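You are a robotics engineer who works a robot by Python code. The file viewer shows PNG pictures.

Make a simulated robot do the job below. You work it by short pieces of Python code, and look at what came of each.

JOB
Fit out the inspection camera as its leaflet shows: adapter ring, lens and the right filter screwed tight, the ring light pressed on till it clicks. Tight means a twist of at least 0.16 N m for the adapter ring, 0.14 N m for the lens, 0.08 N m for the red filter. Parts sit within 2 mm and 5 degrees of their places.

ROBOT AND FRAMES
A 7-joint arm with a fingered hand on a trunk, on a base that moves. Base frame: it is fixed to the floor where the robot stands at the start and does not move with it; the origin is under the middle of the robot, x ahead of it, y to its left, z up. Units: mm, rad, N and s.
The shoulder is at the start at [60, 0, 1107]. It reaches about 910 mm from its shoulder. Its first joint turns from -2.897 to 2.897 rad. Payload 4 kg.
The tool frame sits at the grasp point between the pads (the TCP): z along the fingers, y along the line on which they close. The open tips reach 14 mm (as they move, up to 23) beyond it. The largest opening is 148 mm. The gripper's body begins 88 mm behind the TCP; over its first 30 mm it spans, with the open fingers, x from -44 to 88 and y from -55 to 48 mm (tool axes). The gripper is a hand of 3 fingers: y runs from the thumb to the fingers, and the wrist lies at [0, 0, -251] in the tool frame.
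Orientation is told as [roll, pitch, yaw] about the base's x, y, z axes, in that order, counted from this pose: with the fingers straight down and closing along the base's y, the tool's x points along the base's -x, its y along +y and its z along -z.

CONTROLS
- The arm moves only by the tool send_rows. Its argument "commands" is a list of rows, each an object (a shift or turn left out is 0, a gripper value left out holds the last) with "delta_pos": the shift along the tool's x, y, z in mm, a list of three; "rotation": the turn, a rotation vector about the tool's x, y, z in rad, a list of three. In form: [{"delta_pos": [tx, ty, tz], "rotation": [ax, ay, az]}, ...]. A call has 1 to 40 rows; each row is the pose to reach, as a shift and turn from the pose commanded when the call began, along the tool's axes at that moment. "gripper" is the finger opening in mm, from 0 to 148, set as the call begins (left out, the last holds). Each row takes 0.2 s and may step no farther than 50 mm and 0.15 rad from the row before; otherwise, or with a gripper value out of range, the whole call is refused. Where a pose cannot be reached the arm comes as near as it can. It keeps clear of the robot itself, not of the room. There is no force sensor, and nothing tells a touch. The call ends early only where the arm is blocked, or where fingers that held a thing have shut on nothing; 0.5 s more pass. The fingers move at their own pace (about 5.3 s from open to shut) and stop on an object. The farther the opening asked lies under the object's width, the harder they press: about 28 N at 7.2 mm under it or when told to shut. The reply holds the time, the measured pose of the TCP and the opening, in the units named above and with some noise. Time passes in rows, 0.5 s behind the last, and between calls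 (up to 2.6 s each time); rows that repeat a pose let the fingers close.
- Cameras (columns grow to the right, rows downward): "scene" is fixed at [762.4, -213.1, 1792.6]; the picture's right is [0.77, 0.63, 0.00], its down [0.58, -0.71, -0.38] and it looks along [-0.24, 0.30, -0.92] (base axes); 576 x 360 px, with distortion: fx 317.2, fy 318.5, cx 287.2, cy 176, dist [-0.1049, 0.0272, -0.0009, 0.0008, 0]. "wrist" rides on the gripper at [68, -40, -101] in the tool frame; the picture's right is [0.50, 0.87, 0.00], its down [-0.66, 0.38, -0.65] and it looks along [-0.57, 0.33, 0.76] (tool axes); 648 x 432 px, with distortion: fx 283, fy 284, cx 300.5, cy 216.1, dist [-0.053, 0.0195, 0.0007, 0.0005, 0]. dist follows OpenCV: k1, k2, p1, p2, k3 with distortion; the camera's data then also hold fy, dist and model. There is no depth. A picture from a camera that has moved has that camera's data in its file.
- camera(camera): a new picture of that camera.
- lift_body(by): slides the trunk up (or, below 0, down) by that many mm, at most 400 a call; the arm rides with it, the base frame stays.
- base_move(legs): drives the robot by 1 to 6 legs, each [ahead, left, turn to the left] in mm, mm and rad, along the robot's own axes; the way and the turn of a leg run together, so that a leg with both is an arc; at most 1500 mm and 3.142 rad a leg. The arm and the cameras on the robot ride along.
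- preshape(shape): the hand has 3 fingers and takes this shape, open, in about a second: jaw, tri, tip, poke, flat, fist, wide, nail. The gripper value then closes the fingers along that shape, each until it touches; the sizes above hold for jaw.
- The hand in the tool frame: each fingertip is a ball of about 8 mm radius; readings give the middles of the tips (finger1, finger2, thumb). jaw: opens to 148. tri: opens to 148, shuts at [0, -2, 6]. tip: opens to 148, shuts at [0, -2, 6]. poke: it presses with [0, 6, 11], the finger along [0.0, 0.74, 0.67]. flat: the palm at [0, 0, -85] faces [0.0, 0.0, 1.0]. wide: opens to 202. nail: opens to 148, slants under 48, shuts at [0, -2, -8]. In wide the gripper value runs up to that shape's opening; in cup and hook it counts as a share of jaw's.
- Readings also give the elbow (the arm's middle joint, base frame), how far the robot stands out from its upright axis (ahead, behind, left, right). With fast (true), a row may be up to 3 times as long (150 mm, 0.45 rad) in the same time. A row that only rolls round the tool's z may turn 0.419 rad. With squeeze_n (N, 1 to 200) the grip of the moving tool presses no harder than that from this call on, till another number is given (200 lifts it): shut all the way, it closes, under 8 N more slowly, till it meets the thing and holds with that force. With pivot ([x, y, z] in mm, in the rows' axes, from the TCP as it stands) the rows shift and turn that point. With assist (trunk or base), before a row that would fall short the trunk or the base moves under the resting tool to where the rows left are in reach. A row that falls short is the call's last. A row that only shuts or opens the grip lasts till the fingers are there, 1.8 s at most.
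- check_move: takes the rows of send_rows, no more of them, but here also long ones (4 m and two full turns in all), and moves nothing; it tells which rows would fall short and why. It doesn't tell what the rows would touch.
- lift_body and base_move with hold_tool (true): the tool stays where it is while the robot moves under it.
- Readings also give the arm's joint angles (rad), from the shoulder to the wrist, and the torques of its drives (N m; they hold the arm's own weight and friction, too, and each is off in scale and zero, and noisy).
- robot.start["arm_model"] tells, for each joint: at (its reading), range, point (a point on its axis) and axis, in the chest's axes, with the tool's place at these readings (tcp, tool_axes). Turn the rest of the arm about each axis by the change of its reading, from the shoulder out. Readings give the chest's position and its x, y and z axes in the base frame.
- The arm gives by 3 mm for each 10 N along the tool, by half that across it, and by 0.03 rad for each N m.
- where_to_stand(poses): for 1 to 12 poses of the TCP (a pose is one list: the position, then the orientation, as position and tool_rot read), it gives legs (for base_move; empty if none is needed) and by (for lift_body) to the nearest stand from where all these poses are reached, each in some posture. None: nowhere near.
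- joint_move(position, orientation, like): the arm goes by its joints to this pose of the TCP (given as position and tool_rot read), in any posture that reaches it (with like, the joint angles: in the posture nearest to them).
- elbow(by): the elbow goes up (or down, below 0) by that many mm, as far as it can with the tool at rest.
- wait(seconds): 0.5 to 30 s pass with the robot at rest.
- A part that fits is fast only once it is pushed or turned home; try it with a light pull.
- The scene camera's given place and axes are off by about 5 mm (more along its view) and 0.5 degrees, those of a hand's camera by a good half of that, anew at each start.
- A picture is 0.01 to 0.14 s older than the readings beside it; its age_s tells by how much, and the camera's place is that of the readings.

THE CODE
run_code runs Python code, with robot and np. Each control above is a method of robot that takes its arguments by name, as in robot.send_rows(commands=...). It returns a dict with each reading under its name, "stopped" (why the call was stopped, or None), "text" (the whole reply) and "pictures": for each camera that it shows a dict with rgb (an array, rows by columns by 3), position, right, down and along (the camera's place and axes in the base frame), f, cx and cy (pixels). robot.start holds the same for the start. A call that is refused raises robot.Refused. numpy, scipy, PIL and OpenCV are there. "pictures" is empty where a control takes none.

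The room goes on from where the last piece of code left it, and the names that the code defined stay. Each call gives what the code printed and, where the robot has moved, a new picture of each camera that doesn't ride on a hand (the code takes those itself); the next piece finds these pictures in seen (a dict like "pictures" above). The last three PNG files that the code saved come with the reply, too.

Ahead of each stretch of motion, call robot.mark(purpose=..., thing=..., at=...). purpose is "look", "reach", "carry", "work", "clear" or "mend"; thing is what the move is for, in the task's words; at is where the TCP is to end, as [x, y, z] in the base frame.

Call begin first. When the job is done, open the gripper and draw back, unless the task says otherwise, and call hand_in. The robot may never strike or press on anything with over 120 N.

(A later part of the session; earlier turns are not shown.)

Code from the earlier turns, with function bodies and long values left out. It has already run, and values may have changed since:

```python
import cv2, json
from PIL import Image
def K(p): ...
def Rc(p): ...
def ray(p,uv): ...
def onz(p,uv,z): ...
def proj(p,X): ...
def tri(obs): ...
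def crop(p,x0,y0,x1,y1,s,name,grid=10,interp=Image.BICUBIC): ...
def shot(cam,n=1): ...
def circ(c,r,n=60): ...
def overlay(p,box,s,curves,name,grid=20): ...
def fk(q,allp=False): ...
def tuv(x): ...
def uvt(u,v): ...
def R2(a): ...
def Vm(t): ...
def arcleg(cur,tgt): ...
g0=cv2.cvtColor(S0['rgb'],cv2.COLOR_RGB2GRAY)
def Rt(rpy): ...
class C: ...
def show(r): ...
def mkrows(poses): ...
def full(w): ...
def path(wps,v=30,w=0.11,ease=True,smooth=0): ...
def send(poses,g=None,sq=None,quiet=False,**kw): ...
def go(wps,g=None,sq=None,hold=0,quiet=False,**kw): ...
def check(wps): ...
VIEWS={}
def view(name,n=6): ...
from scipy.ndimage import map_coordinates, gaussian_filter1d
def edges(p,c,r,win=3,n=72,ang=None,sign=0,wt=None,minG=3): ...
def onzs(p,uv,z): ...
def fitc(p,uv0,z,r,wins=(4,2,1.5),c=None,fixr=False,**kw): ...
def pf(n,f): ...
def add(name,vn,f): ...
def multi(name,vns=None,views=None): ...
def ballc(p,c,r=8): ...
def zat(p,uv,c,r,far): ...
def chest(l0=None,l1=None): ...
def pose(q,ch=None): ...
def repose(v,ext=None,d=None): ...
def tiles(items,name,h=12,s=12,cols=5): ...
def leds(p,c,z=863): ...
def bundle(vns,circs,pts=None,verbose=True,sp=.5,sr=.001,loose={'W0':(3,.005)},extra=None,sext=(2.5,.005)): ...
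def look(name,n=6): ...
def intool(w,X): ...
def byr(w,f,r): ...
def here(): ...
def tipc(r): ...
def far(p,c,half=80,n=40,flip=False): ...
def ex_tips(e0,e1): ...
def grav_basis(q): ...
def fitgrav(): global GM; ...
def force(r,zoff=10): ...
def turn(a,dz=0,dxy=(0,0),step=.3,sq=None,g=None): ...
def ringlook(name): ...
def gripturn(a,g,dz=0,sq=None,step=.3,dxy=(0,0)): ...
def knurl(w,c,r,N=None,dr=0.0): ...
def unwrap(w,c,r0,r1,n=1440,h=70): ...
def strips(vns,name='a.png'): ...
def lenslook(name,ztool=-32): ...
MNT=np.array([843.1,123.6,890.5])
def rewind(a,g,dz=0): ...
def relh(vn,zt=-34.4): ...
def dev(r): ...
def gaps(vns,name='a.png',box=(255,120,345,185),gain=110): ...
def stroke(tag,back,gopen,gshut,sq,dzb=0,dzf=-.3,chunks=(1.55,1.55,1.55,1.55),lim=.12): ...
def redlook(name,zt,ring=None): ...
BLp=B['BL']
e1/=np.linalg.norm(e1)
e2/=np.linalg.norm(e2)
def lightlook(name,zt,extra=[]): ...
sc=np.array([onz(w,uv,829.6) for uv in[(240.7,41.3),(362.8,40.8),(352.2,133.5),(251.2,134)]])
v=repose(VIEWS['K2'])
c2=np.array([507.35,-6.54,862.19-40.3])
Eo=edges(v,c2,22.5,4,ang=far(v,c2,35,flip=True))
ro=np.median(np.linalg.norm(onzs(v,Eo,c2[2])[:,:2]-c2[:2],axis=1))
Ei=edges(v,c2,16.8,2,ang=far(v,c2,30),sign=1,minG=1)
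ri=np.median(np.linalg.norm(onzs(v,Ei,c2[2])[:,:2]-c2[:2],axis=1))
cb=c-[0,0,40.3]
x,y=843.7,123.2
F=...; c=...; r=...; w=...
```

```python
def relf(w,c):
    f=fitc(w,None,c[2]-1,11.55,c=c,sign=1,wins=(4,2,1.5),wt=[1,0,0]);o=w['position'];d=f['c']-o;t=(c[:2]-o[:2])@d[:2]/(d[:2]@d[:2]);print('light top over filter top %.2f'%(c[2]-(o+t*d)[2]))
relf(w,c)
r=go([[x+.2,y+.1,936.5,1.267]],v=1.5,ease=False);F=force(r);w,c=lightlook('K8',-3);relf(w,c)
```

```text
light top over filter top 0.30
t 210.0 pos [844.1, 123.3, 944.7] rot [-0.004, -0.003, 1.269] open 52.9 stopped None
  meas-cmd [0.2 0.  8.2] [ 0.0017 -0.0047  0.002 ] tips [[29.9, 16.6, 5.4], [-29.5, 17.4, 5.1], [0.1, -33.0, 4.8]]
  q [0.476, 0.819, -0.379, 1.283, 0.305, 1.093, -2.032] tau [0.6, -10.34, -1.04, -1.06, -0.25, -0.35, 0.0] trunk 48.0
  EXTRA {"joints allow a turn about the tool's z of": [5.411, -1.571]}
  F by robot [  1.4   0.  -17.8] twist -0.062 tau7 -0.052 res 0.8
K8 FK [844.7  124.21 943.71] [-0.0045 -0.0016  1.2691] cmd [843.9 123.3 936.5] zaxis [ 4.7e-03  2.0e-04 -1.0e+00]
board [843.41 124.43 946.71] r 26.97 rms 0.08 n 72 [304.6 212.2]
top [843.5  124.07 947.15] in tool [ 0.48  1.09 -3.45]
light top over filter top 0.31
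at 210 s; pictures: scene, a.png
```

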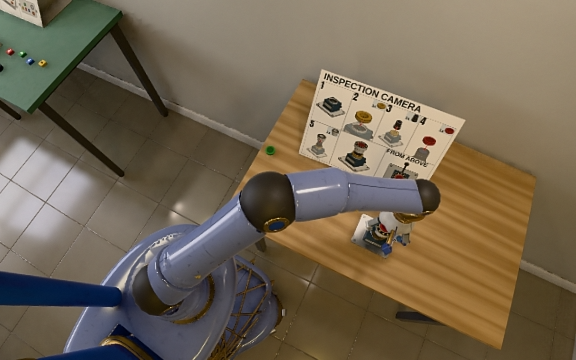

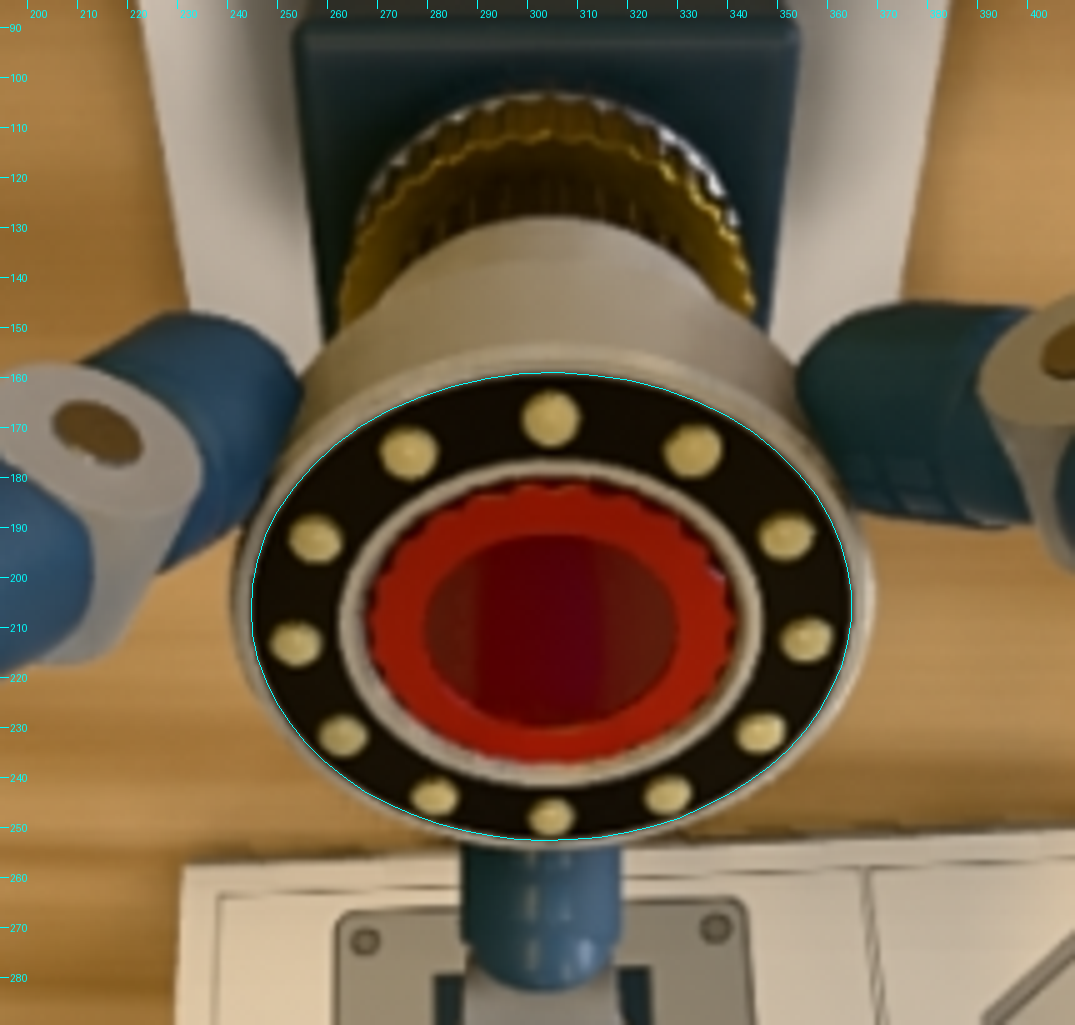

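```python
ims=[]
for vn in('M1','W2'):
    v=repose(VIEWS[vn]);gx,gy=np.meshgrid(np.arange(140,230,.13),np.arange(145,35,-.13));q=proj(v,BLp+np.outer(gx.ravel(),e1)+np.outer(gy.ravel(),e2))
    ims.append(np.stack([map_coordinates(v['rgb'][...,k],[q[:,1],q[:,0]],order=3).reshape(gx.shape) for k in range(3)],-1))
Image.fromarray(np.hstack(ims).clip(0,255).astype(np.uint8)).save('b.png')
crop(w,0,0,648,432,2,'a.png',grid=50)
```

```text
at 210 s; pictures: b.png, a.png
```

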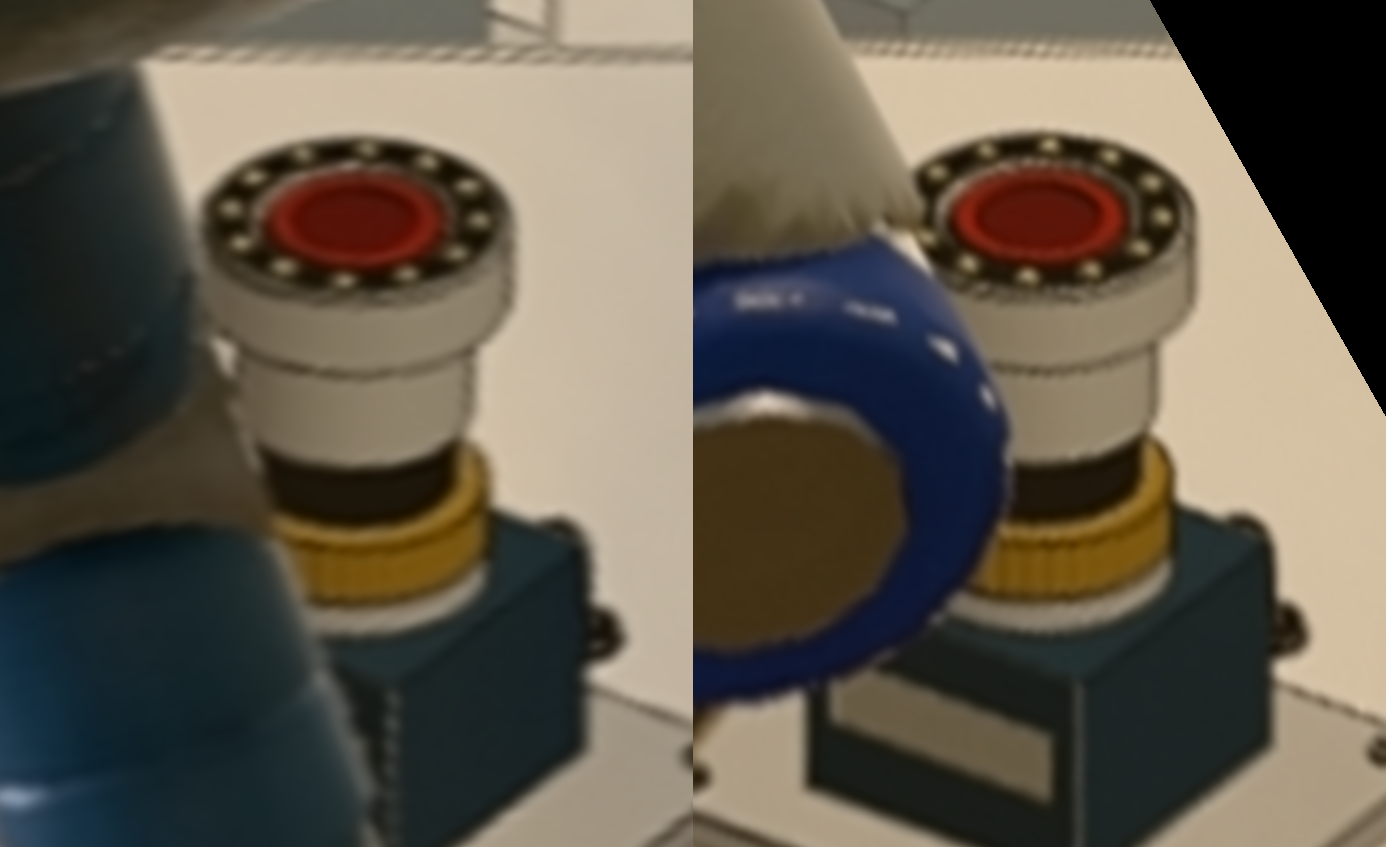

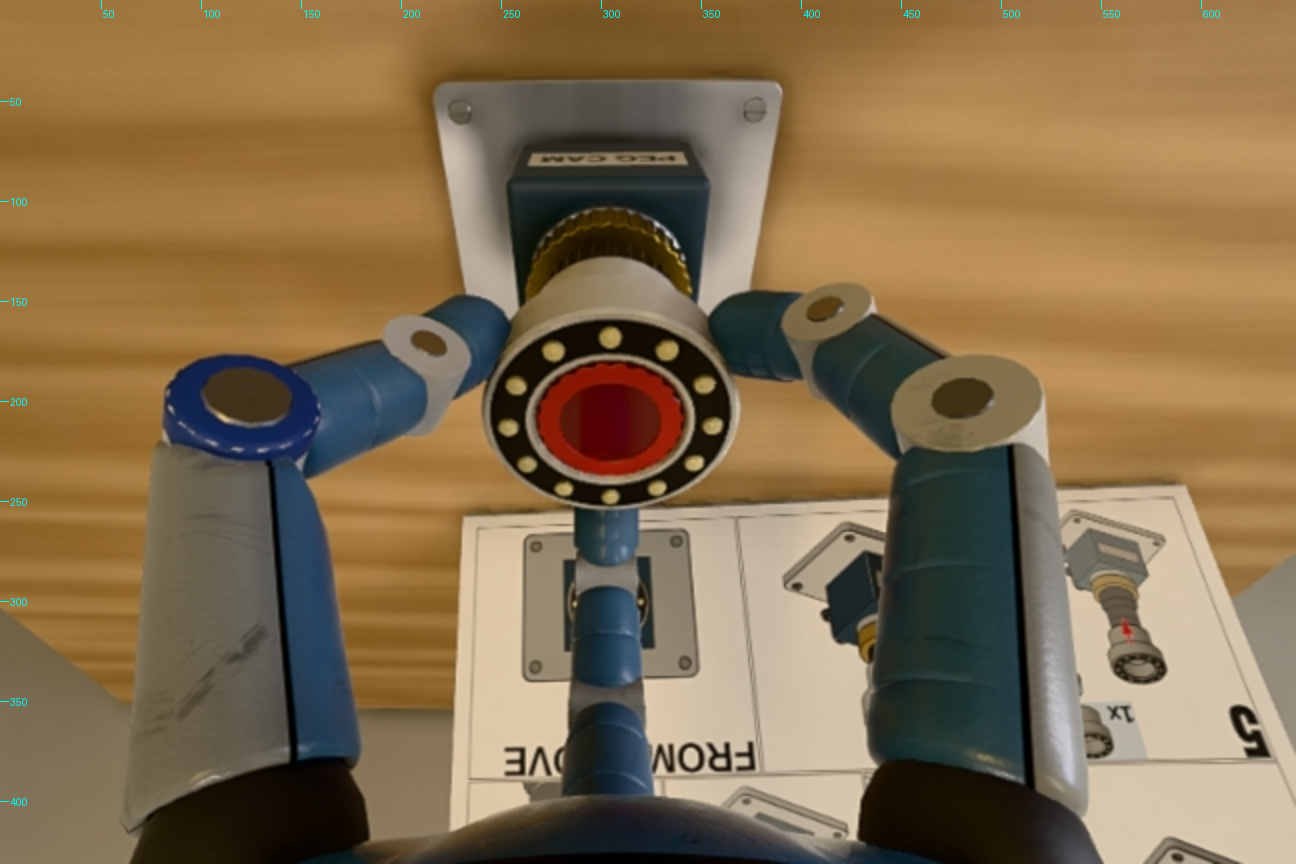

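```python
r=go([[x+.2,y+.1,930.5,1.267]],v=2,ease=False);F=force(r);w,c=lightlook('K9',-4);relf(w,c)
r=go([[x+.2,y+.1,944,1.267],[x+.2,y+.1,947.5,1.267]],v=3.5,ease=False);F=force(r);w,c=lightlook('K10',-2.5);relf(w,c)
```

```text
t 211.0 pos [843.3, 124.3, 944.0] rot [-0.003, -0.007, 1.268] open 53.9 stopped None
  meas-cmd [-0.6  1.  13.5] [ 0.0058 -0.005   0.001 ] tips [[29.9, 16.6, 5.4], [-29.5, 17.4, 5.1], [0.1, -33.0, 4.8]]
  q [0.478, 0.822, -0.375, 1.283, 0.307, 1.089, -2.032] tau [0.78, -3.66, 0.26, 1.88, -0.22, -0.45, 0.01] trunk 48.0
  EXTRA {"joints allow a turn about the tool's z of": [5.411, -1.571]}
  F by robot [  1.5   0.7 -29.4] twist -0.062 tau7 -0.042 res 1.1
K9 FK [844.09 125.14 941.75] [-0.0016 -0.0032  1.2689] cmd [843.9 123.3 930.5] zaxis [ 0.0025  0.0025 -1.    ]
board [842.89 125.59 945.75] r 27.04 rms 0.08 n 72 [304.4 214. ]
top [843.03 125.03 946.43] in tool [ 0.41  0.97 -4.69]
light top over filter top 0.28
t 212.4 pos [842.3, 122.3, 947.1] rot [0.0, 0.003, 1.268] open 53.5 stopped None
  meas-cmd [-1.6 -1.  -0.4] [-0.0029  0.0009  0.001 ] tips [[29.1, 17.2, 4.4], [-29.8, 16.7, 5.0], [0.2, -32.3, 4.4]]
  q [0.48, 0.813, -0.374, 1.285, 0.302, 1.103, -2.03] tau [1.46, -23.88, -3.93, -8.74, -0.67, -0.02, 0.04] trunk 48.0
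  EXTRA {"joints allow a turn about the tool's z of": [5.411, -1.571]}
  F by robot [ 1.8 -1.8  8.7] twist -0.035 tau7 -0.012 res 1.2
K10 FK [843.2  122.17 946.06] [0.0015 0.0042 1.2673] cmd [843.9 123.3 947.5] zaxis [-0.0026 -0.0036 -1.    ]
board [842.03 122.58 948.56] r 26.91 rms 0.07 n 71 [304.3 211.7]
top [842.08 122.39 948.8 ] in tool [ 0.14  1.13 -2.74]
light top over filter top 0.30
at 212 s; pictures: scene, a.png
```

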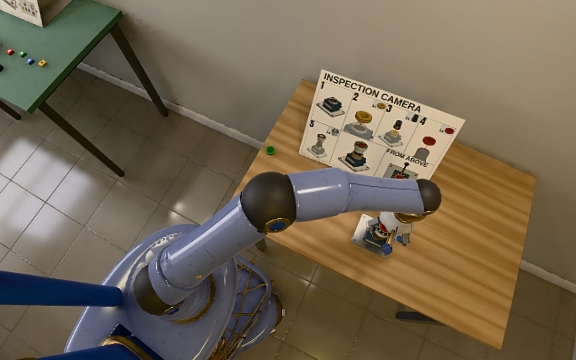

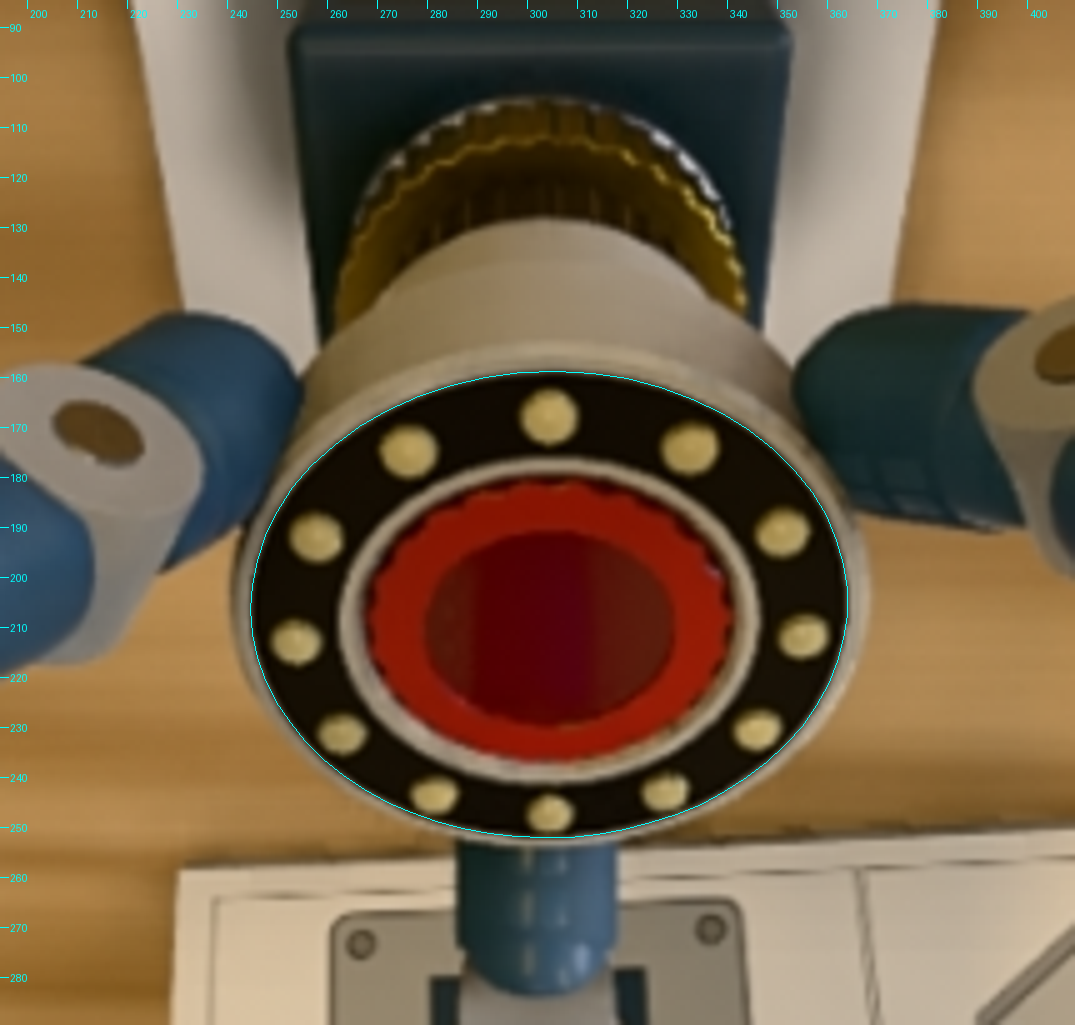

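```python
robot.mark(purpose='clear',thing='ring light',at=[760,-40,1070])
Pp=[here()]+list(path([[x,y,985,1.267],[825,80,1030,1.2],[760,-40,1070,0.95]],v=26,smooth=1))
r=send(Pp,g=85)
w=look('End');crop(w,0,0,648,432,2,'a.png',grid=50)
u=proj(w,[843.3,123.7,905])[0].astype(int);crop(w,u[0]-55,u[1]-55,u[0]+55,u[1]+55,9,'b.png')
S=shot('scene',8);g1=cv2.cvtColor(S['rgb'],cv2.COLOR_RGB2GRAY)
for b in [(310,70,460,125),(258,138,276,160),(480,300,530,355)]:
    print(b,cv2.findTransformECC(g0[b[1]:b[3],b[0]:b[2]],g1[b[1]:b[3],b[0]:b[2]],np.eye(2,3,dtype=np.float32),cv2.MOTION_TRANSLATION)[1][:,2])
```

```text
t 216.7 pos [759.9, -39.4, 1068.9] rot [-0.006, 0.002, 0.949] open 84.3 stopped None
  meas-cmd [-0.1  0.6 -1.1] [-0.0051 -0.0037 -0.001 ] tips [[44.1, 25.3, 5.3], [-43.2, 25.2, 6.2], [-0.8, -50.6, 5.9]]
  q [0.241, 0.147, -0.55, 1.915, 0.079, 1.103, -1.649] tau [0.39, -9.83, -0.42, -6.9, -0.02, 0.04, 0.04] trunk 48.0
  EXTRA {"joints allow a turn about the tool's z of": [5.585, -1.396]}
End FK [ 759.82  -39.42 1070.41] [-6.100e-03  9.000e-04  9.487e-01] cmd [ 760.  -40. 1070.] zaxis [ 0.0044 -0.0043 -1.    ]
(310, 70, 460, 125) [-0.02201243 -0.02497058]
(258, 138, 276, 160) [-0.3328592  -0.09382291]
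(480, 300, 530, 355) [ 0.13269332 -0.17254971]
at 217 s; pictures: scene, a.png, b.png
```

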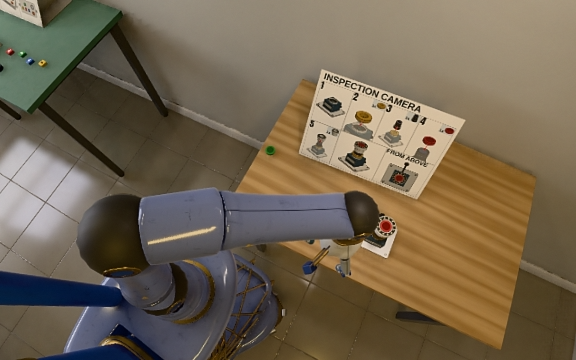

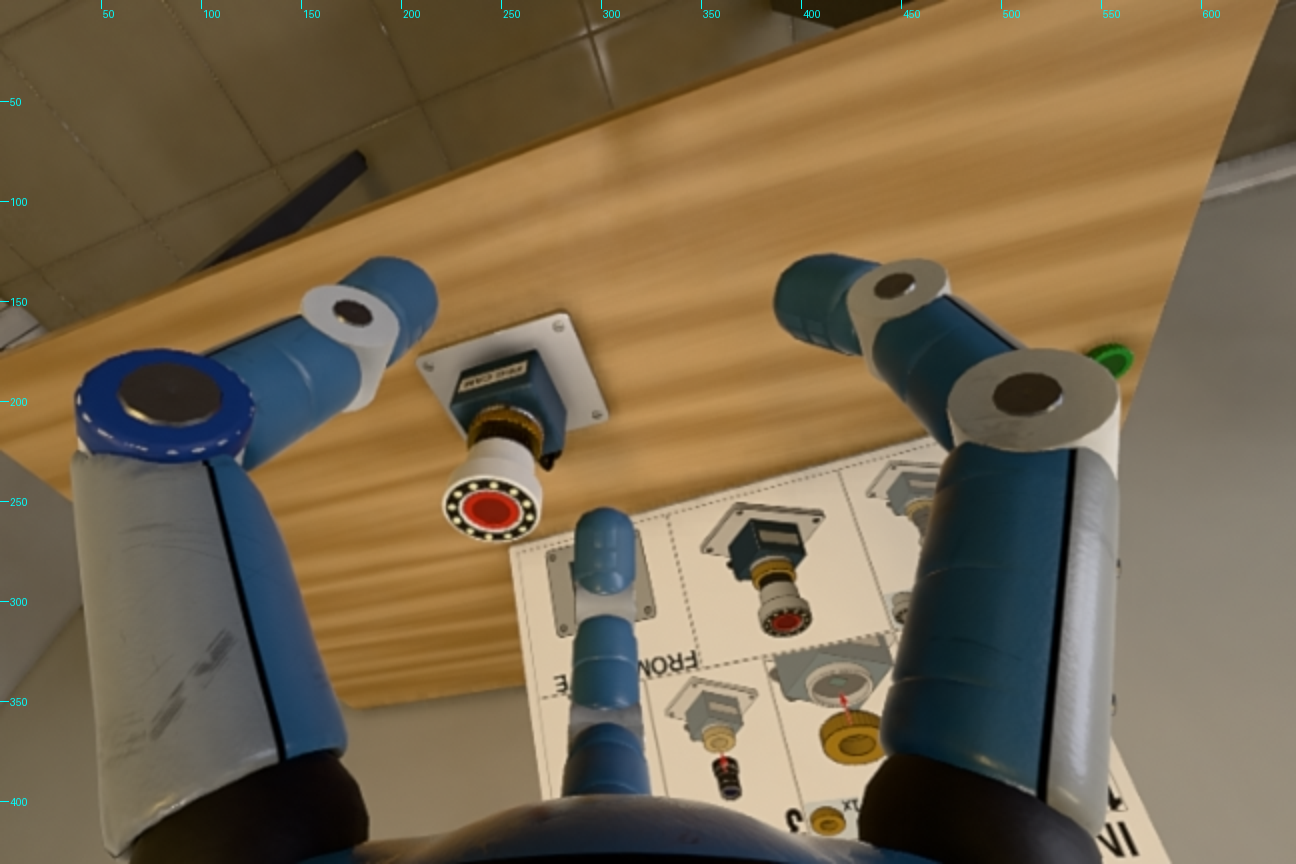

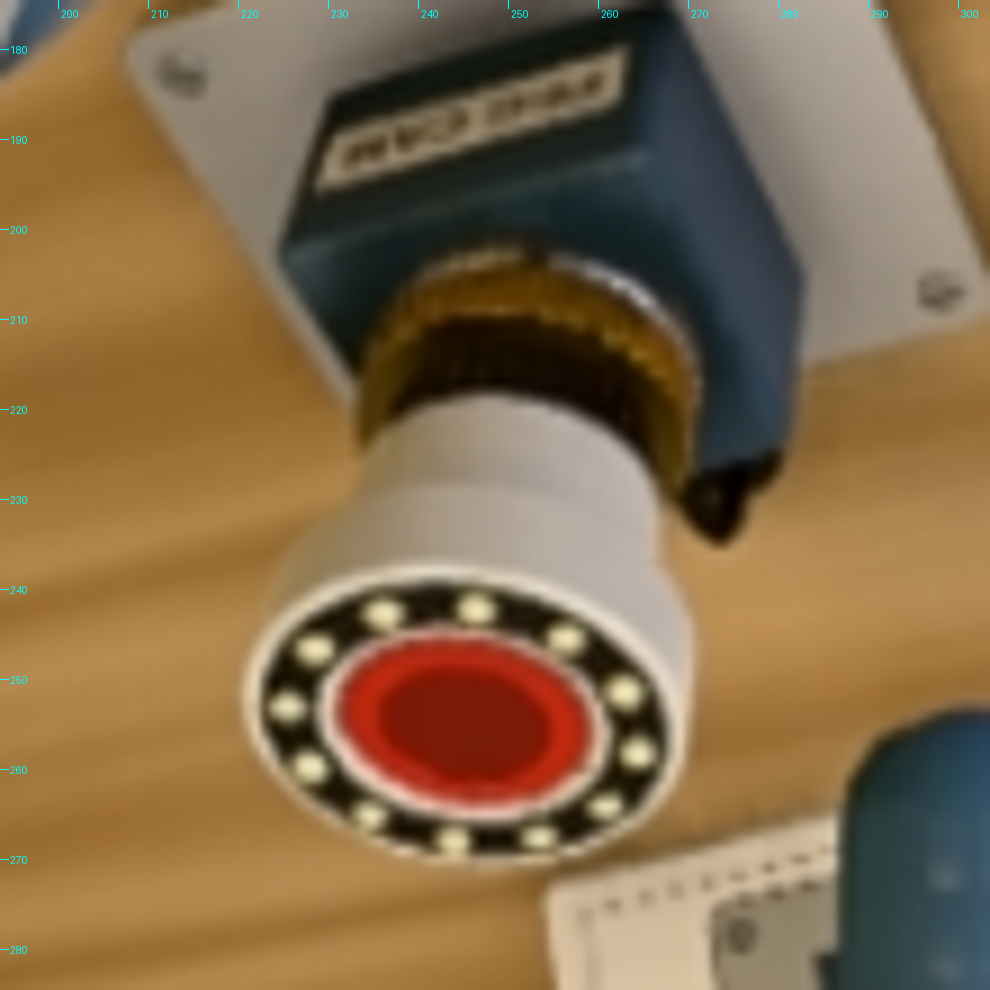

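Request:
hand_in()

```text
Handed in.
```

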